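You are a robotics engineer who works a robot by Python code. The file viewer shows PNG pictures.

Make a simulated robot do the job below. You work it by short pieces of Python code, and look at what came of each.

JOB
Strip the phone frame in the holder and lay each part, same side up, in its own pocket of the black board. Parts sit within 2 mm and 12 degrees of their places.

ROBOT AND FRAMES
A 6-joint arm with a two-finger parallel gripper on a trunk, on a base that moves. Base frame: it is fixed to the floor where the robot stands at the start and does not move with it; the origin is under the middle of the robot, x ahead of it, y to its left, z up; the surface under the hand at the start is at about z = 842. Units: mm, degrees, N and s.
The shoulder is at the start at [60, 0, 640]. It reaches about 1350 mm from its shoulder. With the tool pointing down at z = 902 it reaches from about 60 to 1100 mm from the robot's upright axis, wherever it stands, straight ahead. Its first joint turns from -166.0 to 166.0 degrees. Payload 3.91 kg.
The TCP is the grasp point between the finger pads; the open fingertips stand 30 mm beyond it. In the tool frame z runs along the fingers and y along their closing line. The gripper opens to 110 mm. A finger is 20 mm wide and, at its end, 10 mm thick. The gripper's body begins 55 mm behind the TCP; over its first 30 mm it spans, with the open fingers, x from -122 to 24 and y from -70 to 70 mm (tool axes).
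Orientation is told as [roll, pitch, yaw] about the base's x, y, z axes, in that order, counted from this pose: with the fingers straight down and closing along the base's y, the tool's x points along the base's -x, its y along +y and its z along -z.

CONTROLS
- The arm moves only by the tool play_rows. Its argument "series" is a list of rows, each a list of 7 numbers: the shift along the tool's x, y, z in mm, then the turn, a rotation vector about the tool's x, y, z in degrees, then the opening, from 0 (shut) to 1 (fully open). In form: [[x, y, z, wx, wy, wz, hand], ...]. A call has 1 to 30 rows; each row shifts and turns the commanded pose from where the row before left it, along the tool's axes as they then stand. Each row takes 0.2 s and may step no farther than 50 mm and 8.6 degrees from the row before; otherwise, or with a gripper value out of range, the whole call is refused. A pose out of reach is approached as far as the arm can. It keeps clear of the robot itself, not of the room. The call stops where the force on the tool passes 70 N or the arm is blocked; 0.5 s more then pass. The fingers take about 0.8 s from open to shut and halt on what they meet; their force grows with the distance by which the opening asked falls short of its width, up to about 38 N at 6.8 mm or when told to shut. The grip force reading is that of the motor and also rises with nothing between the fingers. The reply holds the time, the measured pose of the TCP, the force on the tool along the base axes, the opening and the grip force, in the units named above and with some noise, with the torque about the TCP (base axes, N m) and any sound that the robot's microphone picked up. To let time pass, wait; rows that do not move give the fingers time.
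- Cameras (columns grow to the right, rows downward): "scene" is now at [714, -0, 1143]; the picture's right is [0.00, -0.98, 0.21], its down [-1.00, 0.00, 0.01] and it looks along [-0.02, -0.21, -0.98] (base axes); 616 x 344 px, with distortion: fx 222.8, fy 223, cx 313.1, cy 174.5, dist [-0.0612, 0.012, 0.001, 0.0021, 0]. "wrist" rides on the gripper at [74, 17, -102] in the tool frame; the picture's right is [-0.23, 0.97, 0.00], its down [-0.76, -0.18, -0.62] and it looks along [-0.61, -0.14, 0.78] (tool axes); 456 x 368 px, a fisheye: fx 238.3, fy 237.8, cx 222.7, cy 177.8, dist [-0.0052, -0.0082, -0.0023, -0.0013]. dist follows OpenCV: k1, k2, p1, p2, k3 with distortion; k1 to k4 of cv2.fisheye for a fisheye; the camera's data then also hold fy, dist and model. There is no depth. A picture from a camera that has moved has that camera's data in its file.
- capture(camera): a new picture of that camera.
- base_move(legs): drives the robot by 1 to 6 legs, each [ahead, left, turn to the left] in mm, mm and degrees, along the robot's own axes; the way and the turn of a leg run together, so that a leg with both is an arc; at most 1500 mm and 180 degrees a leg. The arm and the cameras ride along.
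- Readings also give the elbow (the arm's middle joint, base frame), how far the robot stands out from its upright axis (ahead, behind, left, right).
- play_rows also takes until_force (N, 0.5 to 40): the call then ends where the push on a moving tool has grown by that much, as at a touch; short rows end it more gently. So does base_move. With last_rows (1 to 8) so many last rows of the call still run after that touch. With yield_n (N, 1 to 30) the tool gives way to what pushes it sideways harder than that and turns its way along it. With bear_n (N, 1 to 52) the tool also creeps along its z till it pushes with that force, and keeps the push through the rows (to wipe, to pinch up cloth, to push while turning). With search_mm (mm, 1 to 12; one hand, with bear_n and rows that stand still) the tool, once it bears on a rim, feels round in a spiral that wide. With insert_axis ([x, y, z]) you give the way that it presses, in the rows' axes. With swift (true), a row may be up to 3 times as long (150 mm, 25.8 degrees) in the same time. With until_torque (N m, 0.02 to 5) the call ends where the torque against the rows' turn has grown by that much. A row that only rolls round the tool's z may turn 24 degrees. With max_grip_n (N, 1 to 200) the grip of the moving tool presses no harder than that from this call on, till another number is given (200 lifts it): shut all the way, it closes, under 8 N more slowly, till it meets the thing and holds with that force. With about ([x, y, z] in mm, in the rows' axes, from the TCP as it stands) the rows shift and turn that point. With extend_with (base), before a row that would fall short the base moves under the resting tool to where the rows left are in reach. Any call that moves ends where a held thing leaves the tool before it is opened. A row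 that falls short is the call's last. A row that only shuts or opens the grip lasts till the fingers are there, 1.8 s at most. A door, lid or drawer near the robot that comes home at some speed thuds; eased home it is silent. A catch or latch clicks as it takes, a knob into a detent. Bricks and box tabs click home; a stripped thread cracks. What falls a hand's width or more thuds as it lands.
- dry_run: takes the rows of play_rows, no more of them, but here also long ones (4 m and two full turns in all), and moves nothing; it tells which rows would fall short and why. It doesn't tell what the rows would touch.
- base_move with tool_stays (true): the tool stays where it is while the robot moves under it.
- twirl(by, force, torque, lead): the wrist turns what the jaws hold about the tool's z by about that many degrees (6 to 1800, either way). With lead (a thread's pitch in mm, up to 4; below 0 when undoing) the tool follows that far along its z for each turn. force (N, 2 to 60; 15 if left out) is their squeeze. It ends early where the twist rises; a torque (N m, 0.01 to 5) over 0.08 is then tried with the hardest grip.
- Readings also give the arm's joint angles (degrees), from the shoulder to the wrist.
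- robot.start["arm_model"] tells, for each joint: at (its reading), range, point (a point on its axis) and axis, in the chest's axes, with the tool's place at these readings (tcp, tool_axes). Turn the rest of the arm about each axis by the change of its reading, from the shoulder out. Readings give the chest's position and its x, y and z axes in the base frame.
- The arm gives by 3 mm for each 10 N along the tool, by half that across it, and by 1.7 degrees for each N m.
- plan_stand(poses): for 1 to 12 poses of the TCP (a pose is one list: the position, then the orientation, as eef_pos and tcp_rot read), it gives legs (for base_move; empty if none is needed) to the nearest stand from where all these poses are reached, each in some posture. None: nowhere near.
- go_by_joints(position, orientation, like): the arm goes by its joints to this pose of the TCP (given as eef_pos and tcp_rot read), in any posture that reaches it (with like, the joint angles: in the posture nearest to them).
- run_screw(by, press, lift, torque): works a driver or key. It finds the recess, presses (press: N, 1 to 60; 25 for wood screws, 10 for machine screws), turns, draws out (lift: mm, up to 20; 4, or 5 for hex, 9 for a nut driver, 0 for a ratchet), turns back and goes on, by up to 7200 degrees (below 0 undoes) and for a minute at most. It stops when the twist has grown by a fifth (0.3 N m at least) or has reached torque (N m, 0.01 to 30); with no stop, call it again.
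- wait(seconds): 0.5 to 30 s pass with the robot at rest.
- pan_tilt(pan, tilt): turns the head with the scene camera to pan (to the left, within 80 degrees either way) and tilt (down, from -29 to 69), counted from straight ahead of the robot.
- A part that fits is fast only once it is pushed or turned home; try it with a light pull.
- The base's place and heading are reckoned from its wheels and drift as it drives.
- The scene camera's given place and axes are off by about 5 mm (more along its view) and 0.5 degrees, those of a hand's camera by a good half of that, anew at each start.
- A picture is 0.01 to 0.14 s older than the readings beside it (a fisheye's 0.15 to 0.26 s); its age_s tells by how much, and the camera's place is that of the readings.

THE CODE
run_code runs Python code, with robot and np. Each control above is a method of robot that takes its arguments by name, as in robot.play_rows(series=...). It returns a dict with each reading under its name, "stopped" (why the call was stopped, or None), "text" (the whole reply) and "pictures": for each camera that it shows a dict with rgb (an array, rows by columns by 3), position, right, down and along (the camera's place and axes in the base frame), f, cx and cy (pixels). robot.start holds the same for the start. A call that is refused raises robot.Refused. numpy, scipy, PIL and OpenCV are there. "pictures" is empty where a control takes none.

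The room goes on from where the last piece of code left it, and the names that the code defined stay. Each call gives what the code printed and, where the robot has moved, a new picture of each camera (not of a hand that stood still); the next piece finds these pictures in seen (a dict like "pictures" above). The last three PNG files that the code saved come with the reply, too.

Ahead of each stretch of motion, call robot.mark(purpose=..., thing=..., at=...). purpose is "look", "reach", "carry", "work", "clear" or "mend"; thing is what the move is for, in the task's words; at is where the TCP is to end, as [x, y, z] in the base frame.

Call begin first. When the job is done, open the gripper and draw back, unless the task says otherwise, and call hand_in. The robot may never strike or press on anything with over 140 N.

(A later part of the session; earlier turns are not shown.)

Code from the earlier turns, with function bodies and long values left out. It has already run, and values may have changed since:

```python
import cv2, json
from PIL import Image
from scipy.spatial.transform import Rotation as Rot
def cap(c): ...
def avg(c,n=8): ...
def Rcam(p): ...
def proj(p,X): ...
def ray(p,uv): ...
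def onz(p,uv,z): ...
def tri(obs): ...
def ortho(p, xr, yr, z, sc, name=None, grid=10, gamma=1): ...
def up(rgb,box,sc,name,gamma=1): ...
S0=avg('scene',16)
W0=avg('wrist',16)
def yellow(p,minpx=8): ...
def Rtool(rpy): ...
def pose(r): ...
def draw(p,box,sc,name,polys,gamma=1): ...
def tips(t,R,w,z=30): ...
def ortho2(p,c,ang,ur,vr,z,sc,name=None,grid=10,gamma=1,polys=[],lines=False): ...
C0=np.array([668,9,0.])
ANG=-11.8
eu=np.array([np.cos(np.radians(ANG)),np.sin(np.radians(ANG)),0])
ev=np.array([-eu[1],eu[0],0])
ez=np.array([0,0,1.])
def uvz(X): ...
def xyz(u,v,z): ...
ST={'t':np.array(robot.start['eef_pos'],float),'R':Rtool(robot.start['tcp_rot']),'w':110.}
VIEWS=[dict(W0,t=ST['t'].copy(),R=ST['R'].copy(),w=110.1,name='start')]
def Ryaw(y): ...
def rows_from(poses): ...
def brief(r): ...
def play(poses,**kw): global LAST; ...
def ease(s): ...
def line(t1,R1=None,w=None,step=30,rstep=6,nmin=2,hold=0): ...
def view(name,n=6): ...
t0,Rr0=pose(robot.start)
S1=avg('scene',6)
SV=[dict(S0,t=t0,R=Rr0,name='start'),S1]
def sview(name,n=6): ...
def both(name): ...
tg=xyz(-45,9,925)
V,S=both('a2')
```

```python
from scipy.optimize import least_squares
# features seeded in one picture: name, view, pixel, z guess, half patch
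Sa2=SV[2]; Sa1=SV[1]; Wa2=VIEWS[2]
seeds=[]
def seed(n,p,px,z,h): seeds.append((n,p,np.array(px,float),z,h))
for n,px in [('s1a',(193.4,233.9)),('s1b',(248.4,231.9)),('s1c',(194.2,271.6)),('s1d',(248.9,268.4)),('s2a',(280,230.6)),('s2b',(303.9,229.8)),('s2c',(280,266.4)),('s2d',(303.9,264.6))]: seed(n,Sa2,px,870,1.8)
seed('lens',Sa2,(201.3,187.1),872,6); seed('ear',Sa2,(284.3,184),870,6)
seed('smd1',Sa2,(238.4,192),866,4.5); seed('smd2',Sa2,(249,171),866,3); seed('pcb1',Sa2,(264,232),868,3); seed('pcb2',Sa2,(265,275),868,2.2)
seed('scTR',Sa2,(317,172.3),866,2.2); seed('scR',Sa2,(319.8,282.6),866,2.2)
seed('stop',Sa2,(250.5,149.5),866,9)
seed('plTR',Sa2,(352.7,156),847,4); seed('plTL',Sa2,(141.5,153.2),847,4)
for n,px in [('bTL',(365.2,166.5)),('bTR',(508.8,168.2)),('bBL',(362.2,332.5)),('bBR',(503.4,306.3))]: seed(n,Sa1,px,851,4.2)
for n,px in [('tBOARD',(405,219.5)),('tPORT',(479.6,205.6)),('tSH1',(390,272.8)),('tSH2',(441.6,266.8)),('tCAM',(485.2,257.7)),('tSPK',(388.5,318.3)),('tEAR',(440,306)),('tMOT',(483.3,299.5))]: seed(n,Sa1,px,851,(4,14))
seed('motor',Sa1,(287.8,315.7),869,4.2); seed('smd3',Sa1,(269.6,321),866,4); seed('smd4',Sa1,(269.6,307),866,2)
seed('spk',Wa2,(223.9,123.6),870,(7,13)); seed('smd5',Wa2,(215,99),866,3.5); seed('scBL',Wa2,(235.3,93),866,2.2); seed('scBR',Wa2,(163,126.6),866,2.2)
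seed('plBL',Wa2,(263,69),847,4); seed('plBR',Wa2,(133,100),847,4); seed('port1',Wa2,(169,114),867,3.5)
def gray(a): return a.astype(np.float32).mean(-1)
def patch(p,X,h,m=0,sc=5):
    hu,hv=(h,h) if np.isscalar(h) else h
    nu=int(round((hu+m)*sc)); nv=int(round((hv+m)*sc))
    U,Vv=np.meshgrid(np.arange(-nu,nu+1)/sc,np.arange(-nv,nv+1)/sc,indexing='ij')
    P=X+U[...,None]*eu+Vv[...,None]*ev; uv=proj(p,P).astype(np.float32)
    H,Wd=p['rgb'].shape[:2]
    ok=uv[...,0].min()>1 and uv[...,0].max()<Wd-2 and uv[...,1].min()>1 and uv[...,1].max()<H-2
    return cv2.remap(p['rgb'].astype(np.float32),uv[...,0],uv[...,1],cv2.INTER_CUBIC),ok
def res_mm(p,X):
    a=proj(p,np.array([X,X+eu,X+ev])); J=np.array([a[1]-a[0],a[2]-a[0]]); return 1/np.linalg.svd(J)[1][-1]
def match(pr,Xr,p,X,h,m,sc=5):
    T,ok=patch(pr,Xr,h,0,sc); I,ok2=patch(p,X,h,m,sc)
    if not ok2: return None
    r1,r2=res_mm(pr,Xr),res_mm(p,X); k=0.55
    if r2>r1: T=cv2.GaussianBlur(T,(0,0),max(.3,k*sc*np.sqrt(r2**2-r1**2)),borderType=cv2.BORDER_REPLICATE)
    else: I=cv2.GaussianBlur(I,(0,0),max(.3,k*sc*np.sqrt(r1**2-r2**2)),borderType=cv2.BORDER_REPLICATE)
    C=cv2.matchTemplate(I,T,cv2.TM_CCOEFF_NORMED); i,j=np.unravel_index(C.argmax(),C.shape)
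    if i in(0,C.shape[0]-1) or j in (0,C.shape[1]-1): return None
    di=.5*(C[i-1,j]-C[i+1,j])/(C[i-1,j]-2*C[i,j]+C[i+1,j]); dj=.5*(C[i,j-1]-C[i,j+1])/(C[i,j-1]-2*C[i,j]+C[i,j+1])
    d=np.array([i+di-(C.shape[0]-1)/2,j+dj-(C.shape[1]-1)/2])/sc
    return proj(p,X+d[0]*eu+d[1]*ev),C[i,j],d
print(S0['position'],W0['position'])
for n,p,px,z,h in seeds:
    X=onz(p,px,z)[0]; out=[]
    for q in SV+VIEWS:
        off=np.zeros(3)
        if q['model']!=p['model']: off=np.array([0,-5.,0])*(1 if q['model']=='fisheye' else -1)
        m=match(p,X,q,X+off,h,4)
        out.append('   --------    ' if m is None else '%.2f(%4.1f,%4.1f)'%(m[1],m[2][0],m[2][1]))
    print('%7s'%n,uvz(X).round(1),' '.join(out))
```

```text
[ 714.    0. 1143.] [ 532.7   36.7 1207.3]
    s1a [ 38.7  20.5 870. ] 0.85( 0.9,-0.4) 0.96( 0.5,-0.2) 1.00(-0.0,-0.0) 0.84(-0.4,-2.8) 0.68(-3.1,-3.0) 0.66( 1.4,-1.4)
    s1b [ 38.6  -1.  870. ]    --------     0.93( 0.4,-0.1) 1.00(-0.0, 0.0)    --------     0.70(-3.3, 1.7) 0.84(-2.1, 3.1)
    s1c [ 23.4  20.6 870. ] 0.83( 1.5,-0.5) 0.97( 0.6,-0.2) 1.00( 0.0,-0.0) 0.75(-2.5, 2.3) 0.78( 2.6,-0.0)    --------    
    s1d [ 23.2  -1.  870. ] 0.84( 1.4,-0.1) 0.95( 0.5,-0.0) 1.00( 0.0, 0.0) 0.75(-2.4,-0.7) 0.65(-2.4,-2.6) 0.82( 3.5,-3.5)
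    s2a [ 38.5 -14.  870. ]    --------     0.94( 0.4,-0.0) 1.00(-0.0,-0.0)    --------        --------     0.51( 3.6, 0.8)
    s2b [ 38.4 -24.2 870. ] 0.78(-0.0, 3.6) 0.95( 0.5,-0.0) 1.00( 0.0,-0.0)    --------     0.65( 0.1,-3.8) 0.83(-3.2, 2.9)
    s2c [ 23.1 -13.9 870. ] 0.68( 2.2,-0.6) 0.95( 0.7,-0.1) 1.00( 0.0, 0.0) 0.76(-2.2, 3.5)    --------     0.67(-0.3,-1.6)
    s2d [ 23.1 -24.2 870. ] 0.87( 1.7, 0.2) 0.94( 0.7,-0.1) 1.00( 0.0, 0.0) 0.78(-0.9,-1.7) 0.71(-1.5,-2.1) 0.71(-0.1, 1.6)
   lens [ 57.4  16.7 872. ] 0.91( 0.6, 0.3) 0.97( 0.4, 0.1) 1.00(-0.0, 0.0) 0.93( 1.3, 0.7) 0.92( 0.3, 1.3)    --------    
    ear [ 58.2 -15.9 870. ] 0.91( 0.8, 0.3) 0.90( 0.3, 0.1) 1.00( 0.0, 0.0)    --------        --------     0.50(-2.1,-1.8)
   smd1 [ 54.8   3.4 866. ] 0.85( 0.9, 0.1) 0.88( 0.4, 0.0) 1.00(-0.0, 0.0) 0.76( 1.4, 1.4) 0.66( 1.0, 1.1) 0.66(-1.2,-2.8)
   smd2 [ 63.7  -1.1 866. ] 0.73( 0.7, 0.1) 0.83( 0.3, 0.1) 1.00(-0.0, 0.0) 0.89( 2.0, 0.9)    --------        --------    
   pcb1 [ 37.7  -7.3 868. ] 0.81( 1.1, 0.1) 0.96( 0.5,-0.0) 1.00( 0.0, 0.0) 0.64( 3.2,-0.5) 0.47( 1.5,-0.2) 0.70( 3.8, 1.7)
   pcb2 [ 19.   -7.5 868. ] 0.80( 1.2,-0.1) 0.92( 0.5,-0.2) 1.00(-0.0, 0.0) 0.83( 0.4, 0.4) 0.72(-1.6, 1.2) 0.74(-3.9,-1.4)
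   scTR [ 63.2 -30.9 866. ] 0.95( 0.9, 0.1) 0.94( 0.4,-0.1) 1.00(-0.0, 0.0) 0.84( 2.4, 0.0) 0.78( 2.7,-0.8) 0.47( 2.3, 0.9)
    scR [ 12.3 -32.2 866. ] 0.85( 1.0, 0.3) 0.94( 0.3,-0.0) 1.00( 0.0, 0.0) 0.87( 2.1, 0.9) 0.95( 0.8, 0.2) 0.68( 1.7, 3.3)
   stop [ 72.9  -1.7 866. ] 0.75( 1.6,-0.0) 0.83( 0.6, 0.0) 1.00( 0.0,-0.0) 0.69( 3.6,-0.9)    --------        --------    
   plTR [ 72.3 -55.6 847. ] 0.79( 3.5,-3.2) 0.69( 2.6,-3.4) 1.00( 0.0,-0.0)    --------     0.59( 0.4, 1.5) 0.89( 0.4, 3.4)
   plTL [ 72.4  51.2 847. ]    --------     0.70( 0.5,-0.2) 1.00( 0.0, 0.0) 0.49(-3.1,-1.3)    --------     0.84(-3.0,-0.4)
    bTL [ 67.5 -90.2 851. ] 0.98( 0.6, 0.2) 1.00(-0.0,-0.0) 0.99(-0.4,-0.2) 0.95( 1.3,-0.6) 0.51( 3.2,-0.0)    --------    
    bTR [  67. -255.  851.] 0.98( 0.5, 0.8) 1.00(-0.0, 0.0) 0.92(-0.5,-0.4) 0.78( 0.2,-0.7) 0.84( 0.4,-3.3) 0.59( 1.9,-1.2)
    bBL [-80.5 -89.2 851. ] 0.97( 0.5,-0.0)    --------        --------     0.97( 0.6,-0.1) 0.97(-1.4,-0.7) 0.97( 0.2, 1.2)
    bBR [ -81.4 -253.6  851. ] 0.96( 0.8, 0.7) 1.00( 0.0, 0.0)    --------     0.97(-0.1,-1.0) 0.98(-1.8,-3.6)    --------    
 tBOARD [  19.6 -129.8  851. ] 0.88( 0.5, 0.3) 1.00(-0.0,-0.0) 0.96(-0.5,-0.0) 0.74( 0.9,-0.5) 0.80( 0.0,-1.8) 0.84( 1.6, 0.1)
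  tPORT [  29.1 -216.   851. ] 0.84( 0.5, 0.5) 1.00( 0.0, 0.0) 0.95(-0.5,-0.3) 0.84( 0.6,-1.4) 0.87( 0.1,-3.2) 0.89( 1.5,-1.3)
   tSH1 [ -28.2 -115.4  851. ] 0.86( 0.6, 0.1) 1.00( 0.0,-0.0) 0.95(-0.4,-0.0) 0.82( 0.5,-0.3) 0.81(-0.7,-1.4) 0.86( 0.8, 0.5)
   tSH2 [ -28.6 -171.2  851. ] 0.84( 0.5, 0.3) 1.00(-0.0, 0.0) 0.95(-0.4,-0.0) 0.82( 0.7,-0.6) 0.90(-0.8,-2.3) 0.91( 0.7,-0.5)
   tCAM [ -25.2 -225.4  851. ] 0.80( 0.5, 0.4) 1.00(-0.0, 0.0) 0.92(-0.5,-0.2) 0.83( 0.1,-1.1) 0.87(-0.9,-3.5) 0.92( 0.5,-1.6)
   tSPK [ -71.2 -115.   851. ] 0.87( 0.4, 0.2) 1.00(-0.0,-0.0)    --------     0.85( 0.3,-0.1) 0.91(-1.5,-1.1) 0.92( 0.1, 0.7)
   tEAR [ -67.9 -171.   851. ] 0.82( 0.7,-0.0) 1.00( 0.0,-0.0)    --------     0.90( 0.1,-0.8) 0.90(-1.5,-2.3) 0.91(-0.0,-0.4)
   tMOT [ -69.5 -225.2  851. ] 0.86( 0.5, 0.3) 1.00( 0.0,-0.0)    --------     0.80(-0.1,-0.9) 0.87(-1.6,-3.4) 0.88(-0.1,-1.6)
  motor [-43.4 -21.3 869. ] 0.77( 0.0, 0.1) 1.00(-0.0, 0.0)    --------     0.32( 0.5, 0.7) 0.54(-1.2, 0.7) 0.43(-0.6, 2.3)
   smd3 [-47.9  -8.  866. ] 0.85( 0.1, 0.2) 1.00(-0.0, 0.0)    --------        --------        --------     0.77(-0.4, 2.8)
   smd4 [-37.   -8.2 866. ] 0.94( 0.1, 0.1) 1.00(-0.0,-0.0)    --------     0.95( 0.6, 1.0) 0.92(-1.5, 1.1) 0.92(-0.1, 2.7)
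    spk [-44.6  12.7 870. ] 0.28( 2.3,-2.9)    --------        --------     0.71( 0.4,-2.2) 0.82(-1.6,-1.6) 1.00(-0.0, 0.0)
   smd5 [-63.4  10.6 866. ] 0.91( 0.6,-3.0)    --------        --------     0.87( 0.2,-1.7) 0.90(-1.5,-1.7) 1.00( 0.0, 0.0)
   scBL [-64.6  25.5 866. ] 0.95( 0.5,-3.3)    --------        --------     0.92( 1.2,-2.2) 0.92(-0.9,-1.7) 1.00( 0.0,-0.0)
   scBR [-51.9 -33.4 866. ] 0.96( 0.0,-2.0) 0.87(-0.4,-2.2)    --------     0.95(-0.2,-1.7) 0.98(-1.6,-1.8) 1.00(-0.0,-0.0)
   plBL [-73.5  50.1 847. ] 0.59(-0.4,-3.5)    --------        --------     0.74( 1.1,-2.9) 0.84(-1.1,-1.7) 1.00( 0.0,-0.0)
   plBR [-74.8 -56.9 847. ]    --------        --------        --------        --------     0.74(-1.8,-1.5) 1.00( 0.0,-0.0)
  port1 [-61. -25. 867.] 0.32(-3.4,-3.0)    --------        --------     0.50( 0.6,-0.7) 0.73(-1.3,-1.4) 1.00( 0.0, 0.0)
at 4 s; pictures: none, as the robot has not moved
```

```python
CMD={'start':(ST0:=(np.array([604.2,18.2,1105.1]),Ryaw(0))),'a1':(xyz(-45,11,990),Ryaw(ANG)),'a2':(xyz(-45,9,925),Ryaw(ANG))}
MN={'fisheye':(np.array([73.5,17.6,-102.2]),np.array([[-.2265,.974,0],[-.7608,-.177,-.6244],[-.608,-.1413,.7812]])),
    'radial':(np.array([-109.,-18.8,-38.]),np.array([[0,-.9785,-.206],[.9999,.0027,-.0135],[.0138,-.206,.9784]]))}
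def orth(M): U,_,Vt=np.linalg.svd(M); return U@Vt
MN={k:(a,orth(b)) for k,(a,b) in MN.items()}
OBS={}   # (feature, stand, model) -> pixel
PT={}
def allviews(): return SV+VIEWS
for n,p,px,z,h in seeds:
    X=onz(p,px,z)[0]; PT[n]=X+(np.array([0,5,0]) if p['model']=='fisheye' else 0)*0.5
    for q in allviews():
        off=np.zeros(3)
        if q['model']!=p['model']: off=np.array([0,-5.,0])*(1 if q['model']=='fisheye' else -1)
        if q is p: OBS[(n,q['name'],q['model'])]=px; continue
        m=match(p,X,q,X+off,h,4)
        if m is None or m[1]<0.8: continue
        if q['model']=='fisheye' and (n[:2] in('s1','s2') or n in('pcb1','pcb2','plTR','plTL','smd1','smd2')): continue
        OBS[(n,q['name'],q['model'])]=m[0]
def campose(t,R,mt,mR,p):
    q=dict(p); q['position']=t+R@mt; M=mR@R.T; q['right'],q['down'],q['along']=M; return q
def rv(x): return Rot.from_rotvec(np.radians(x)).as_matrix()
def lg(R): return Rot.from_matrix(R).as_rotvec(degrees=True)
FOBS=[]  # finger points: (tool point, pixel, sigma)
def BA(verbose=True,extra=None):
    global POSE,MT,PT
    vs=allviews(); names=list(dict.fromkeys(q['name'] for q in vs)); vd={(q['name'],q['model']):q for q in vs}
    cnt={}
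    for (f,s,m) in OBS: cnt[f]=cnt.get(f,0)+1
    fs=[f for f in PT if cnt.get(f,0)>=2]; fi={f:i for i,f in enumerate(fs)}
    base={n:next((q['t'],q['R']) for q in vs if q['name']==n) for n in names}
    grp={}
    for (f,s,m),px in OBS.items():
        if f in fi: grp.setdefault((s,m),[]).append((fi[f],px))
    grp={k:(np.array([a for a,b in v]),np.array([b for a,b in v])) for k,v in grp.items()}
    ns=len(names); P0=np.array([PT[f] for f in fs])
    def unpack(x):
        ps={n:(base[n][0]+x[6*i:6*i+3],rv(x[6*i+3:6*i+6])@base[n][1]) for i,n in enumerate(names)}
        o=6*ns; mt={}
        for j,m in enumerate(['fisheye','radial']): mt[m]=(MN[m][0]+x[o+6*j:o+6*j+3],MN[m][1]@rv(x[o+6*j+3:o+6*j+6]))
        return ps,mt,x[o+12:o+15],P0+x[o+15:].reshape(-1,3)
    def fun(x,det=False):
        ps,mt,co,P=unpack(x); r=[]; o=6*ns; D={}
        for i,n in enumerate(names):
            t,R=ps[n]; r+=[x[6*i:6*i+3]/.5,x[6*i+3:6*i+6]/.2]
            if n in CMD: r+=[(t-CMD[n][0]-co)/.6,lg(R@CMD[n][1].T)/.2]
            for m in mt:
                if (n,m) in vd:
                    q=vd[(n,m)]; r+=[(t+R@MN[m][0]-q['position'])/.8,lg((MN[m][1]@R.T).T@Rcam(q))/.3]
        r+=[x[o:o+3]/2.5,x[o+3:o+6]/.35,x[o+6:o+9]/4,x[o+9:o+12]/.5,co/2]
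        for (s,m),(idx,px) in grp.items():
            e=proj(campose(*ps[s],*mt[m],vd[(s,m)]),P[idx])-px; D[(s,m)]=(idx,e)
            e=e/.25; nn=np.linalg.norm(e,axis=1,keepdims=True); r.append((e/(1+(nn/2)**2)**.25).ravel())
        if FOBS:
            q=campose(np.zeros(3),np.eye(3),*mt['fisheye'],W0)
            r.append(((proj(q,np.array([a for a,b,c in FOBS]))-np.array([b for a,b,c in FOBS]))/np.array([c for a,b,c in FOBS])[:,None]).ravel())
        r.append((P-P0).ravel()/30)
        if extra: r.append(extra(ps,mt,dict(zip(fs,P))))
        return D if det else np.concatenate(r)
    sol=least_squares(fun,np.zeros(6*ns+15+3*len(fs)),method='lm')
    POSE,MT,co,P=unpack(sol.x)
    for f,X in zip(fs,P): PT[f]=X
    cov=np.linalg.inv(sol.jac.T@sol.jac); sd=np.sqrt(np.diag(cov)); o=6*ns
    D=fun(sol.x,True)
    if verbose:
        print('mount w',sol.x[o:o+6].round(2),sd[o:o+6].round(2)); print('mount s',sol.x[o+6:o+12].round(2),sd[o+6:o+12].round(2)); print('cmd off',co.round(2))
        for i,n in enumerate(names): print(n,sol.x[6*i:6*i+6].round(2),'vs cmd',(POSE[n][0]-CMD[n][0]).round(2) if n in CMD else '',lg(POSE[n][1]@CMD[n][1].T).round(2) if n in CMD else '')
        for k,(idx,e) in D.items(): print(k,len(idx),'rms %.2f'%np.sqrt((e**2).mean()),[(fs[i],ee.round(1).tolist()) for i,ee in zip(idx,e) if np.hypot(*ee)>.8])
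    if verbose==2:
        for f in fs: print('%7s'%f,uvz(PT[f]).round(2),cnt[f])
def cal(p): return campose(*POSE[p['name']],*MT[p['model']],p)
BA(2)
ims=[]
for p in VIEWS:
    q=cal(p); t,R=POSE[p['name']]; c=proj(q,np.array([[0,-p['w']/2-3,30],[0,p['w']/2+3,30]])@R.T+t).astype(int)
    ims.append(np.vstack([draw(q,np.array([a-22,b-25,a+22,b+25]),10,None,tips(t,R,p['w']),0.6) for a,b in c]))
Image.fromarray(np.hstack(ims)).save('a.png')
```

```text
mount w [0.58 0.3  0.65 0.45 0.32 0.18] [1.79 1.82 1.97 0.18 0.18 0.28]
mount s [-2.36 -1.88 -1.23 -0.06 -0.24 -0.29] [1.81 1.84 1.99 0.18 0.18 0.28]
cmd off [0.2  1.04 0.68]
start [ 0.53  0.58  0.05  0.08 -0.02 -0.04] vs cmd [0.53 0.58 0.05] [-0.02  0.08 -0.04]
a1 [ 0.09  0.27  0.35  0.02 -0.03  0.01] vs cmd [0.09 1.4  1.35] [-0.05  0.09  0.01]
a2 [-0.31 -0.55 -0.38 -0.14  0.15 -0.08] vs cmd [0.   1.23 0.72] [ 0.19 -0.22  0.02]
('start', 'radial') 28 rms 0.10 []
('a1', 'radial') 32 rms 0.11 []
('a2', 'radial') 24 rms 0.06 []
('start', 'fisheye') 17 rms 0.17 []
('a1', 'fisheye') 18 rms 0.33 []
('a2', 'fisheye') 15 rms 0.14 []
    s1a [ 41.27  18.68 871.17] 3
    s1b [ 41.13  -2.75 871.42] 2
    s1c [ 26.35  18.6  872.06] 3
    s1d [ 25.98  -2.66 871.79] 3
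    s2a [ 41.08 -15.67 871.73] 2
    s2b [ 41.07 -25.74 872.5 ] 2
    s2c [ 26.17 -15.43 872.67] 2
    s2d [ 26.16 -25.58 872.83] 3
   lens [ 59.87  15.32 871.3 ] 5
    ear [ 60.51 -17.74 869.93] 3
   smd1 [ 57.15   1.68 865.71] 3
   smd2 [ 66.15  -2.46 860.27] 2
   pcb1 [ 40.29  -9.02 869.61] 3
   pcb2 [ 21.61  -9.16 869.62] 3
   scTR [ 65.4  -32.61 867.82] 4
    scR [ 14.37 -33.84 866.9 ] 5
   stop [ 76.09  -3.13 858.97] 2
    bTL [ 68.9  -91.97 852.45] 4
    bTR [  67.49 -255.97  852.84] 4
    bBL [-79.42 -90.54 852.4 ] 5
    bBR [ -80.65 -254.13  853.02] 4
 tBOARD [  20.96 -131.07  852.7 ] 4
  tPORT [  29.87 -217.2   852.76] 6
   tSH1 [ -27.08 -116.99  852.32] 6
   tSH2 [ -27.62 -172.53  852.65] 6
   tCAM [ -24.48 -226.48  852.83] 6
   tSPK [ -70.28 -116.43  852.3 ] 5
   tEAR [ -67.08 -172.54  852.41] 5
   tMOT [ -68.76 -226.17  852.79] 5
   smd3 [-46.86  -9.15 866.37] 2
   smd4 [-36.06  -9.42 866.  ] 5
    spk [-47.51  14.03 876.06] 2
   smd5 [-63.36  11.35 865.41] 4
   scBL [-64.47  26.22 865.5 ] 4
   scBR [-52.24 -32.05 866.62] 5
   plBL [-74.76  50.26 852.11] 2
at 4 s; pictures: a.png
```

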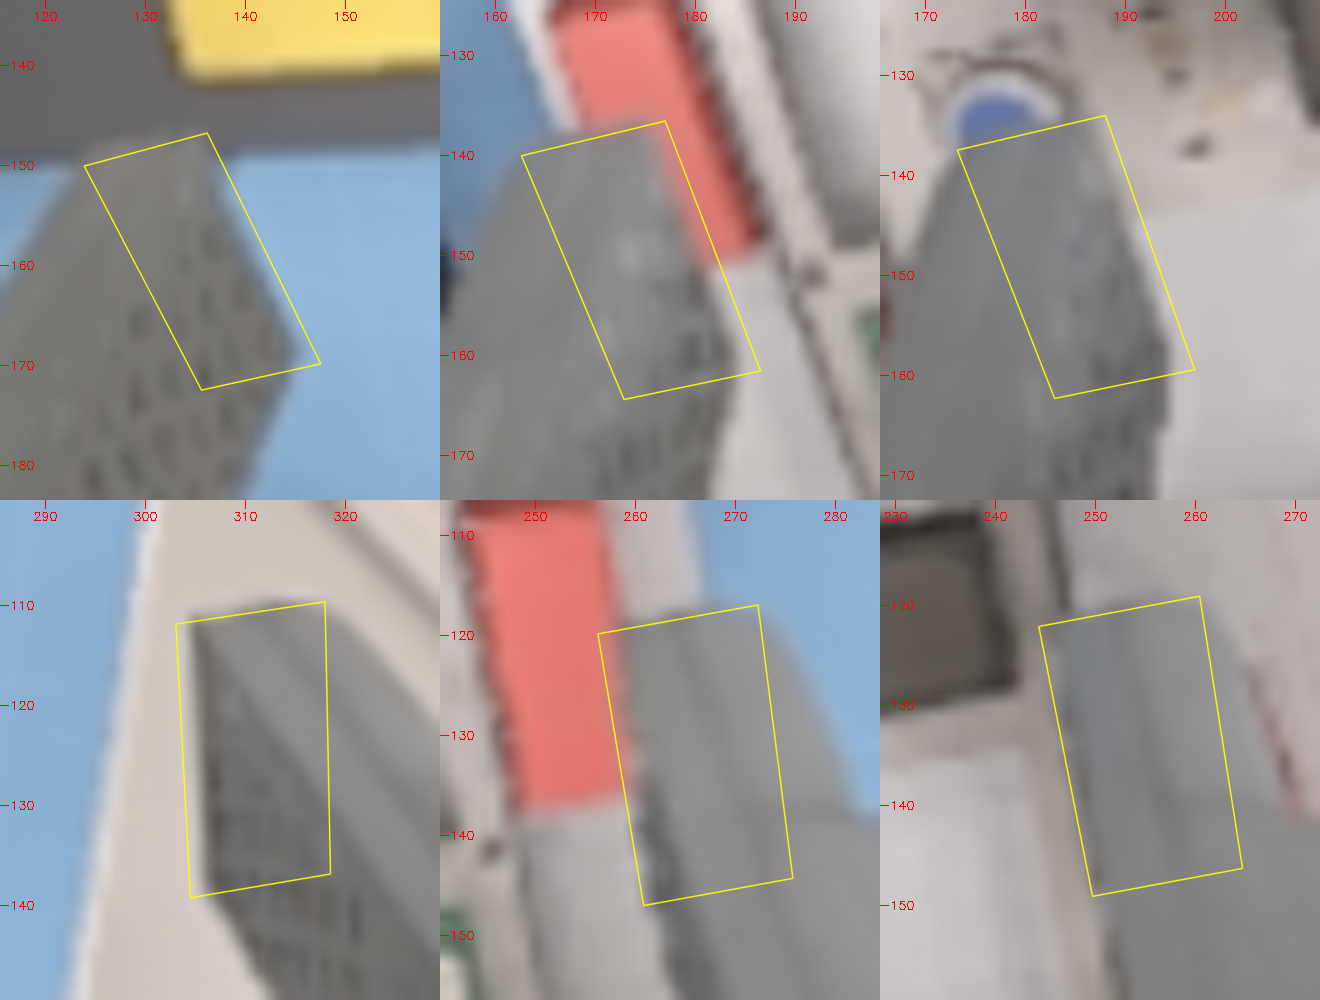

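```python
g=1.3
FOBS[:]=[((10,55.05+g,30),(304.6,111.3),.6),((-10,55.05+g,30),(305.9,137.8),.8),((-10,-55.05-g,30),(145.2,168.6),.6),
 ((10,25.15+g,30),(258.4,118.8),.7),((10,-25.15-g,30),(175.2,137.0),.7),((-10,-25.15-g,30),(183.6,160.3),.7),((10,18+g,30),(246.4,121),.7),((-10,-18-g,30),(194.3,158.3),.7)]
for k in list(OBS):
    if k[0] in('spk','stop','smd2','plBL') : del OBS[k]
BA(2)
def multi(views,u,v,z,hu,hv,sc,name,polys=[],gamma=0.8,cols=3,grid=5):
    ims=[]
    for p in views:
        im=ortho2(cal(p),C0,ANG,(u-hu,u+hu),(v-hv,v+hv),z,sc,None,grid,gamma,polys)
        cv2.putText(im,p['name']+' '+p['model'][:4],(40,im.shape[0]-8),0,.5,(255,255,0),1); ims.append(im)
    while len(ims)%cols: ims.append(np.zeros_like(ims[0]))
    Image.fromarray(np.vstack([np.hstack(ims[i:i+cols]) for i in range(0,len(ims),cols)])).save(name)
def rect(u,v,lu,lv,col=(0,255,0)): return (np.array([[u+lu/2,v+lv/2],[u+lu/2,v-lv/2],[u-lu/2,v-lv/2],[u-lu/2,v+lv/2]]),col)
multi([SV[0],SV[1],VIEWS[1],VIEWS[2]],-50,-3,870,22,38,10,'a.png',[rect(-44,13,14,26)],cols=2)
multi([SV[0],SV[1],VIEWS[1],VIEWS[2]],-50,-3,866,22,38,10,'b.png',[],cols=2)
```

```text
mount w [0.22 0.32 0.38 0.38 0.36 0.42] [0.49 0.49 0.58 0.15 0.16 0.18]
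mount s [-2.89 -1.21 -1.73 -0.13 -0.19 -0.06] [0.78 0.48 0.67 0.15 0.17 0.2 ]
cmd off [0.2  1.04 0.68]
start [ 0.51  0.57  0.04  0.08 -0.01 -0.04] vs cmd [0.51 0.57 0.04] [-0.02  0.09 -0.04]
a1 [ 0.09  0.3   0.36  0.03 -0.04  0.01] vs cmd [0.08 1.43 1.36] [-0.05  0.08  0.01]
a2 [-0.28 -0.58 -0.39 -0.14  0.16 -0.08] vs cmd [0.03 1.21 0.71] [ 0.19 -0.22  0.02]
('start', 'radial') 28 rms 0.09 []
('a1', 'radial') 30 rms 0.12 []
('a2', 'radial') 22 rms 0.07 []
('start', 'fisheye') 17 rms 0.17 []
('a1', 'fisheye') 16 rms 0.34 []
('a2', 'fisheye') 13 rms 0.14 []
    s1a [ 41.84  19.08 871.73] 3
    s1b [ 41.83  -2.33 872.17] 2
    s1c [ 26.92  18.95 872.58] 3
    s1d [ 26.65  -2.28 872.35] 3
    s2a [ 41.82 -15.22 872.47] 2
    s2b [ 41.83 -25.28 873.13] 2
    s2c [ 26.9  -15.04 873.28] 2
    s2d [ 26.91 -25.19 873.4 ] 3
   lens [ 60.43  15.82 871.81] 5
    ear [ 61.21 -17.2  870.71] 3
   smd1 [ 57.78   2.15 866.42] 3
   pcb1 [ 40.99  -8.59 870.26] 3
   pcb2 [ 22.31  -8.8  870.19] 3
   scTR [ 66.15 -32.08 868.35] 4
    scR [ 15.15 -33.5  867.42] 5
    bTL [ 69.91 -91.45 853.04] 4
    bTR [  69.16 -255.39  853.66] 4
    bBL [-78.4  -90.6  852.88] 5
    bBR [ -78.96 -254.16  853.68] 4
 tBOARD [  22.13 -130.71  853.32] 4
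  tPORT [  31.39 -216.78  853.5 ] 6
   tSH1 [ -25.96 -116.83  852.89] 6
   tSH2 [ -26.26 -172.35  853.29] 6
   tCAM [ -22.9  -226.27  853.54] 6
   tSPK [ -69.15 -116.45  852.81] 5
   tEAR [ -65.72 -172.52  853.01] 5
   tMOT [ -67.18 -226.14  853.46] 5
   smd3 [-46.17  -9.07 866.79] 2
   smd4 [-35.39  -9.3  866.39] 5
   smd5 [-62.77  11.36 865.74] 4
   scBL [-63.94  26.23 865.81] 4
   scBR [-51.48 -31.99 867.03] 5
at 4 s; pictures: a.png, b.png
```

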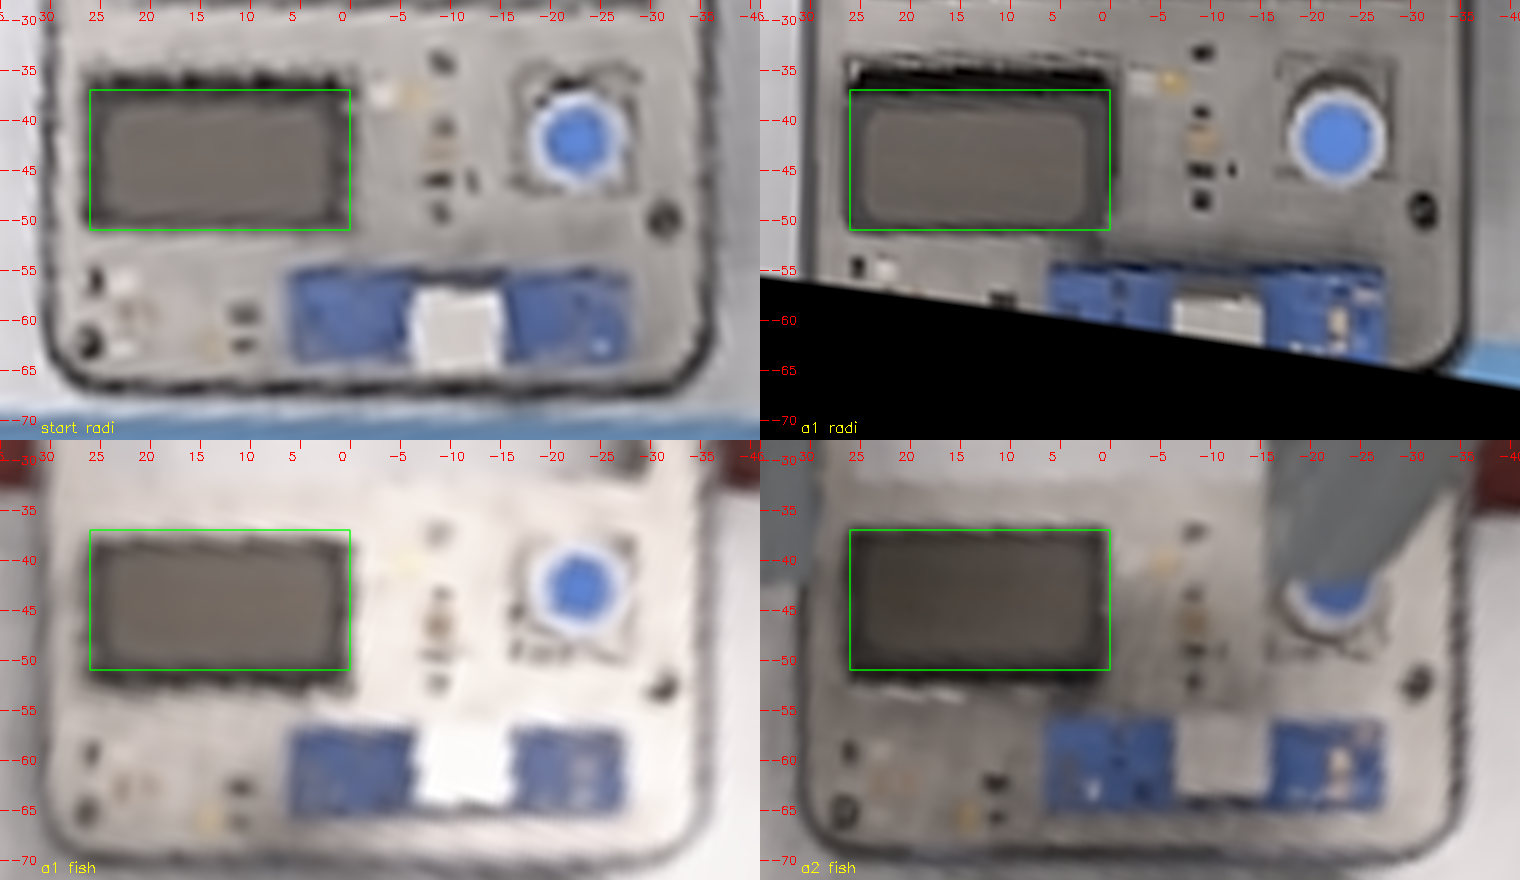

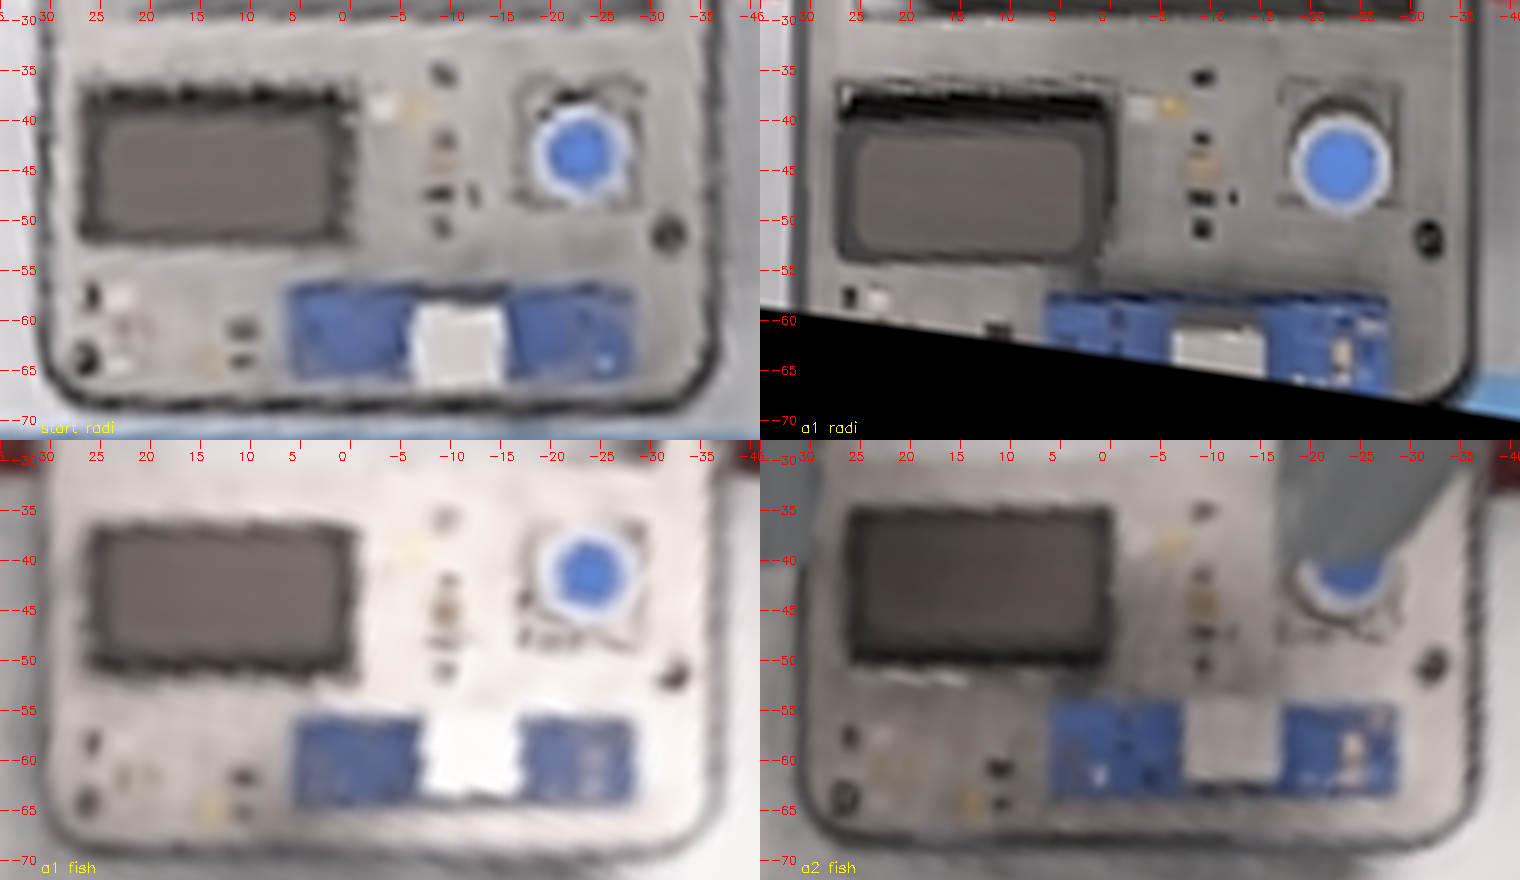

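```python
co=np.array([0.1,1.1,0.7]); ST['t']=ST['t']+co
for k in CMD: CMD[k]=(CMD[k][0]+co,CMD[k][1])
def stand(name):
    CMD[name]=(ST['t'].copy(),ST['R'].copy()); return both(name)
def down(d,step=0.5):
    n=int(round(abs(d)/step)); return [(ST['t']-ez*d*(i+1)/n,ST['R'],ST['w']) for i in range(n)]
def guess(p):
    if p['name'] not in POSE: POSE[p['name']]=CMD[p['name']]
    return cal(p)
robot.mark(purpose='reach',thing='speaker',at=[float(x) for x in xyz(-44,13,897)])
r=play(line(xyz(-44,13,900),Ryaw(ANG),31,step=7))
V,S=stand('a3'); guess(V)
draw(cal(V),np.array([165,95,285,185]),10,'a.png',tips(*POSE['a3'],V['w']+2.6)+[(np.array([xyz(a,b,870.5) for a,b in rect(-44,13,14,26)[0]]),(0,255,0))],0.7)
up(S['rgb'],(130,100,390,344),5,'b.png')
```

```text
{'time': 5.5, 'eef_pos': [627.9, 30.4, 901.1], 'tcp_rot': [0.3, -0.2, -11.8], 'ft_force': [1.0, 0.6, 0.4], 'moment': [-0.02, -0.03, -0.02], 'width': 31.0, 'grip_force': 0.2, 'stopped': None} uvz [-43.63  12.75 901.1 ]
["joints allow a turn about the tool's z of: [150.0, -180.0]"]
at 6 s; pictures: scene, wrist, a.png, b.png
```

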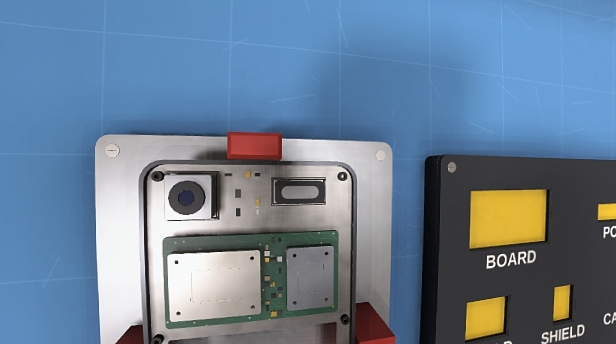

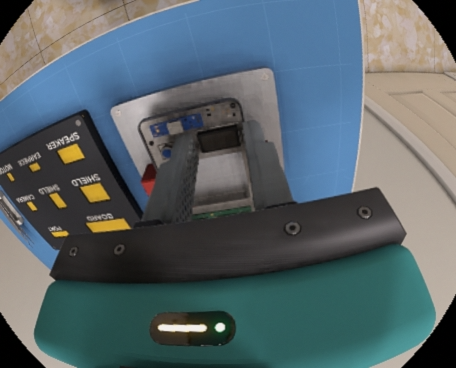

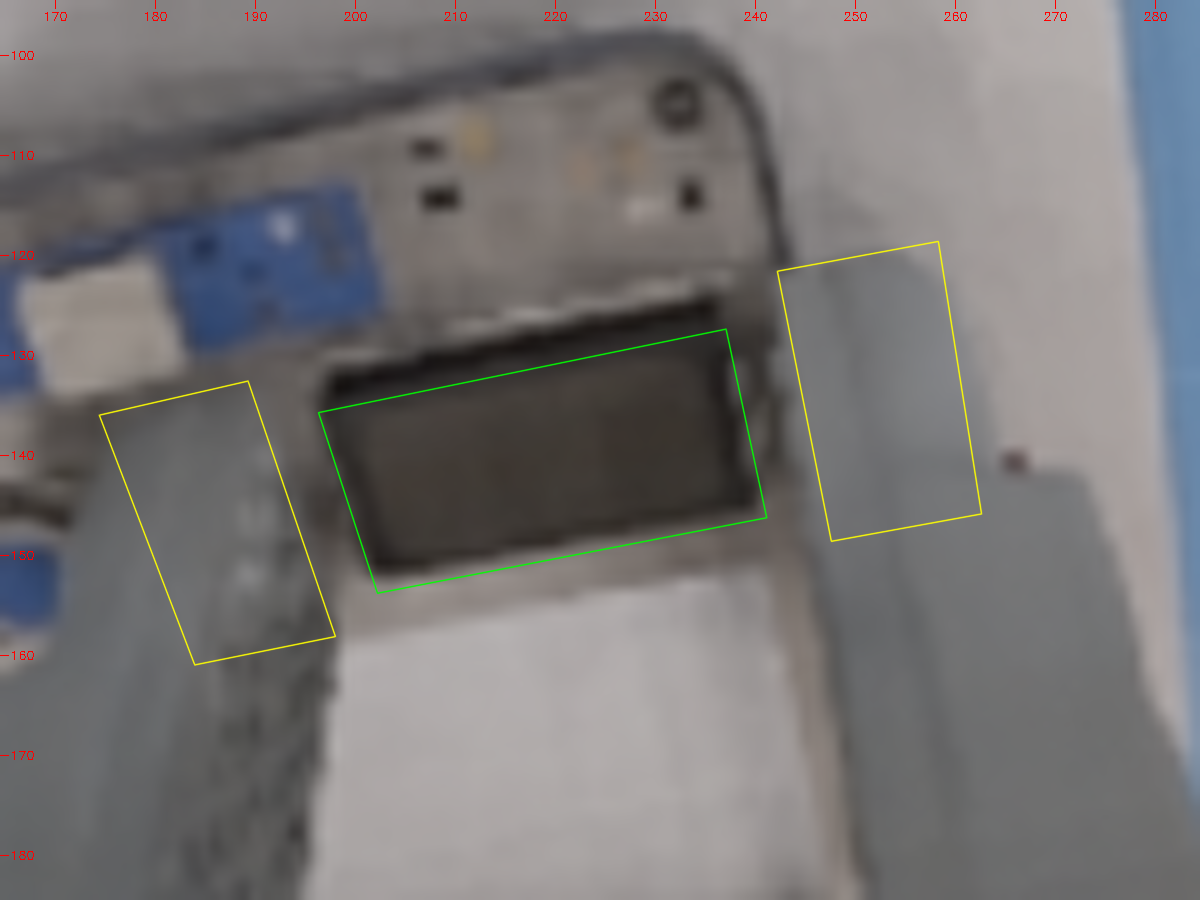

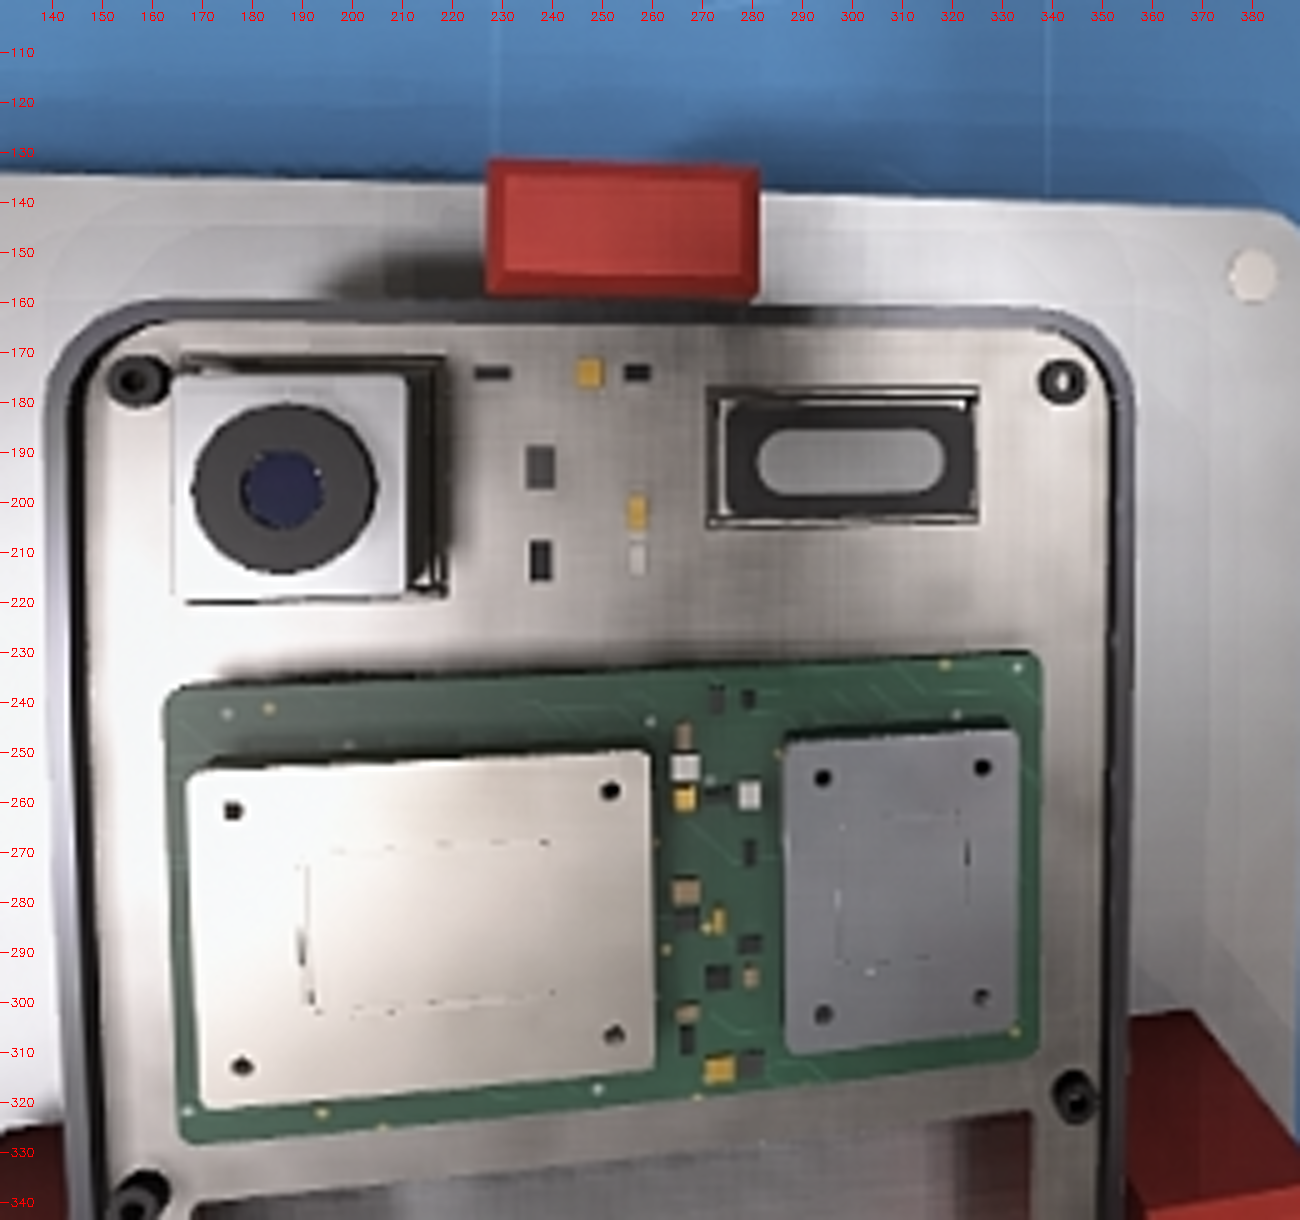

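```python
HS={n:h for n,p,px,z,h in seeds}
REF={n:(p['name'],p['model']) for n,p,px,z,h in seeds}
DEAD={'spk','stop','smd2','plBL','plBR','plTR','plTL','motor','port1'}
def getv(s,m): return next(q for q in allviews() if q['name']==s and q['model']==m)
def occluded(q,X,h):
    if q['model']!='fisheye': return False
    hu,hv=(h,h) if np.isscalar(h) else h
    t,R=POSE[q['name']]; c=cal(q); m=np.zeros(q['rgb'].shape[:2],np.uint8); w=q['w']
    for s in(-1,1):
        P=np.array([[x,s*(w/2+y),z] for x in(-11,11) for y,z in((-.5,31),(13,31),(20,12),(22,-55),(-.5,-55),(-.5,-10),(21,-20))])
        cv2.fillConvexPoly(m,cv2.convexHull(proj(c,P@R.T+t).astype(np.int32)),1)
    cv2.fillPoly(m,[np.array([[50,275],[62,228],[200,219],[378,184],[405,190],[456,300],[456,368],[0,368],[25,300]],np.int32)],1)
    uv=proj(c,np.array([X+a*hu*eu+b*hv*ev for a in(-1,0,1) for b in(-1,0,1)])).astype(int)
    if (uv<0).any() or (uv[:,0]>455).any() or (uv[:,1]>367).any(): return True
    return m[uv[:,1],uv[:,0]].any()
def track(name,m=2.5,thr=0.84,only=None):
    for q in allviews():
        if q['name']!=name: continue
        cq=guess(q)
        for f in (only or PT):
            if f in DEAD or (f,name,q['model']) in OBS: continue
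            X=PT[f]
            if (X-cq['position'])@cq['along']<10 or res_mm(cq,X)>1.7 or occluded(q,X,HS[f]): continue
            if q['model']=='fisheye' and res_mm(cq,X)>.85 and np.max(HS[f])<2.5 and f[:2]!='sc': continue
            pr=cal(getv(*REF[f]))
            if (f,)+REF[f] not in OBS: continue
            Xr=onz(pr,OBS[(f,)+REF[f]],X[2])[0]
            mm=match(pr,Xr,cq,X,HS[f],m)
            if mm is not None and mm[1]>thr: OBS[(f,name,q['model'])]=mm[0]
def addfeat(n,p,px,z,h):
    PT[n]=onz(cal(p),px,z)[0]; HS[n]=h; REF[n]=(p['name'],p['model']); OBS[(n,)+REF[n]]=np.array(px,float)
Sa3=SV[3]; Wa3=VIEWS[3]
addfeat('smd6',Sa3,(252,174),866.5,(1.8,3.6)); addfeat('smd7',Sa3,(257,207),866.5,(3.2,1.6)); addfeat('via1',Sa3,(179.3,241.7),870,(1.1,2.2)); addfeat('scTL',Sa3,(156.3,175.6),868,1.6)
addfeat('portL',Wa3,(190,122),869,(3,4)); addfeat('smd8',Wa3,(233.5,114),866.5,2)
addfeat('motorc',SV[1],(287.8,315.7),869.7,4.3); addfeat('portR',VIEWS[2],(169.3,114.5),869,(3.2,3))
track('a3')
for s_ in ['start','a1','a2']: track(s_,only=['smd6','smd7','via1','scTL','portL','smd8','motorc','portR'],thr=.8)
BA(2)
multi([SV[2],SV[3]],42,-2,870.3,32,38,10,'a.png',[],cols=2)
```

```text
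mount w [0.22 0.43 0.42 0.33 0.37 0.41] [0.46 0.45 0.57 0.14 0.15 0.18]
mount s [-2.48 -1.19 -1.99 -0.15 -0.13 -0.06] [0.67 0.46 0.63 0.13 0.14 0.2 ]
cmd off [ 0.15 -0.05  0.22]
start [ 0.51  0.58  0.11  0.08 -0.01 -0.04] vs cmd [ 0.41 -0.52 -0.59] [-0.02  0.09 -0.04]
a1 [ 0.13  0.26  0.44  0.01 -0.05  0.01] vs cmd [0.03 0.29 0.74] [-0.06  0.07  0.01]
a2 [-0.2  -0.66 -0.37 -0.18  0.13 -0.07] vs cmd [0.01 0.02 0.03] [ 0.15 -0.25  0.04]
a3 [-0.16  0.32 -0.39 -0.07  0.16 -0.03] vs cmd [ 0.15 -0.01  0.71] [ 0.18 -0.1  -0.03]
('start', 'radial') 30 rms 0.09 []
('a1', 'radial') 30 rms 0.12 []
('a2', 'radial') 26 rms 0.09 []
('start', 'fisheye') 17 rms 0.17 []
('a1', 'fisheye') 19 rms 0.30 []
('a2', 'fisheye') 16 rms 0.23 []
('a3', 'radial') 21 rms 0.06 []
('a3', 'fisheye') 9 rms 0.10 []
    s1a [ 41.77  18.9  872.46] 4
    s1b [ 41.75  -2.46 872.84] 3
    s1c [ 26.82  18.83 872.99] 4
    s1d [ 26.54  -2.38 872.78] 4
    s2a [ 41.68 -15.3  872.87] 3
    s2b [ 41.65 -25.39 873.33] 3
    s2c [ 26.56 -15.17 873.06] 3
    s2d [ 26.63 -25.32 873.29] 4
   lens [ 60.28  15.72 872.23] 6
    ear [ 61.11 -17.29 871.38] 4
   smd1 [ 57.66   2.08 866.91] 4
   pcb1 [ 40.91  -8.7  870.93] 4
   pcb2 [ 22.21  -8.87 870.6 ] 4
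   scTR [ 66.02 -32.2  868.41] 5
    scR [ 15.06 -33.58 867.8 ] 6
    bTL [ 69.74 -91.38 853.84] 5
    bTR [  69.07 -255.2   854.39] 4
    bBL [-78.48 -90.71 853.13] 6
    bBR [ -78.95 -254.09  854.11] 4
 tBOARD [  22.05 -130.6   853.92] 5
  tPORT [  31.33 -216.69  854.1 ] 6
   tSH1 [ -26.04 -116.93  853.22] 7
   tSH2 [ -26.26 -172.3   853.76] 6
   tCAM [ -22.9  -226.17  854.06] 6
   tSPK [ -69.22 -116.54  853.08] 6
   tEAR [ -65.69 -172.47  853.45] 5
   tMOT [ -67.14 -226.03  853.95] 5
   smd3 [-46.24  -9.16 867.08] 2
   smd4 [-35.43  -9.37 866.76] 5
   smd5 [-62.81  11.17 866.2 ] 5
   scBL [-63.97  26.1  866.13] 5
   scBR [-51.51 -32.07 867.38] 6
   smd6 [ 66.66  -2.47 866.56] 3
   smd7 [ 56.09  -4.06 867.31] 3
   via1 [ 46.66  18.75 869.77] 2
   scTL [ 66.3   26.01 867.01] 3
  portL [-60.57  -1.04 870.4 ] 2
   smd8 [-57.85  25.66 866.25] 3
  portR [-61.4  -22.81 871.4 ] 3
at 6 s; pictures: a.png
```

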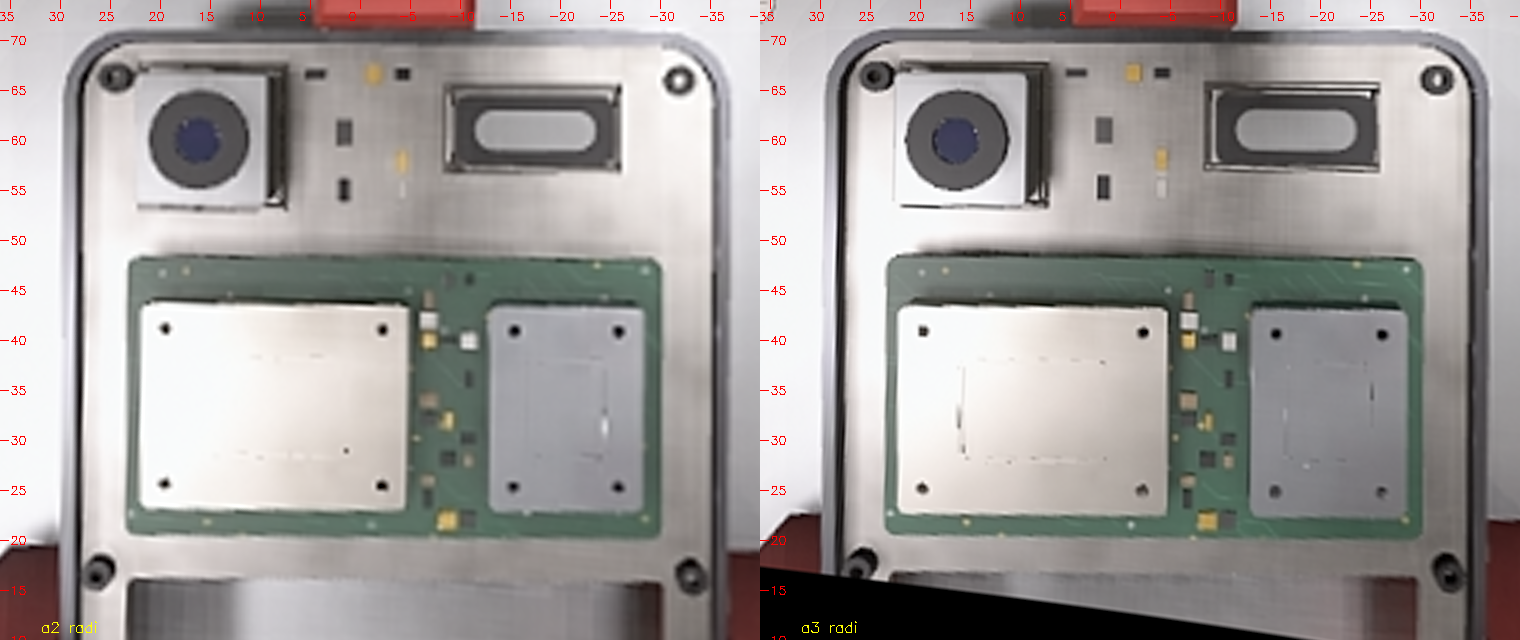

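```python
P=down(6.5,0.5)
rows=rows_from(P)+[[0,0,-0.8,0,0,0,ST['w']/110]]
r=robot.play_rows(series=rows,until_force=2.5,last_rows=1); LAST=r; brief(r); print(r['text'])
```

```text
{'time': 7.8, 'eef_pos': [626.8, 31.2, 899.7], 'tcp_rot': [0.4, -0.2, -11.6], 'ft_force': [0.4, 0.2, 0.3], 'moment': [0.01, -0.01, -0.01], 'width': 31.0, 'grip_force': 0.0, 'stopped': None} uvz [-44.87  13.31 899.7 ]
["joints allow a turn about the tool's z of: [150.0, -180.0]", 'a touch in row 6; it went on from row 14']
time: 7.8
eef_pos: [626.8, 31.2, 899.7]
tcp_rot: [0.4, -0.2, -11.6]
ft_force: [0.4, 0.2, 0.3]
moment: [0.01, -0.01, -0.01]
width: 31.0
grip_force: 0.0
joint angles: [-3.0, -1.6, 0.0, 109.8, 0.2, 71.4, 14.7]
elbow: [88.7, 2.7, 1233.6]
joints allow a turn about the tool's z of: [150.0, -180.0]
a touch in row 6; it went on from row 14
robot x, y, heading: [1.0, -0.8, 0.0]
stands out: [754.0, 305.0, 305.0, 305.0]
chest position: [61.2, -0.5, 639.5]
chest axes: [[1.0, 0.0, -0.0029], [0.0, 1.0, -0.0001], [0.0029, 0.0001, 1.0]]
head pan, tilt: [-11.9, 0.8]
at 8 s; pictures: scene, wrist
```

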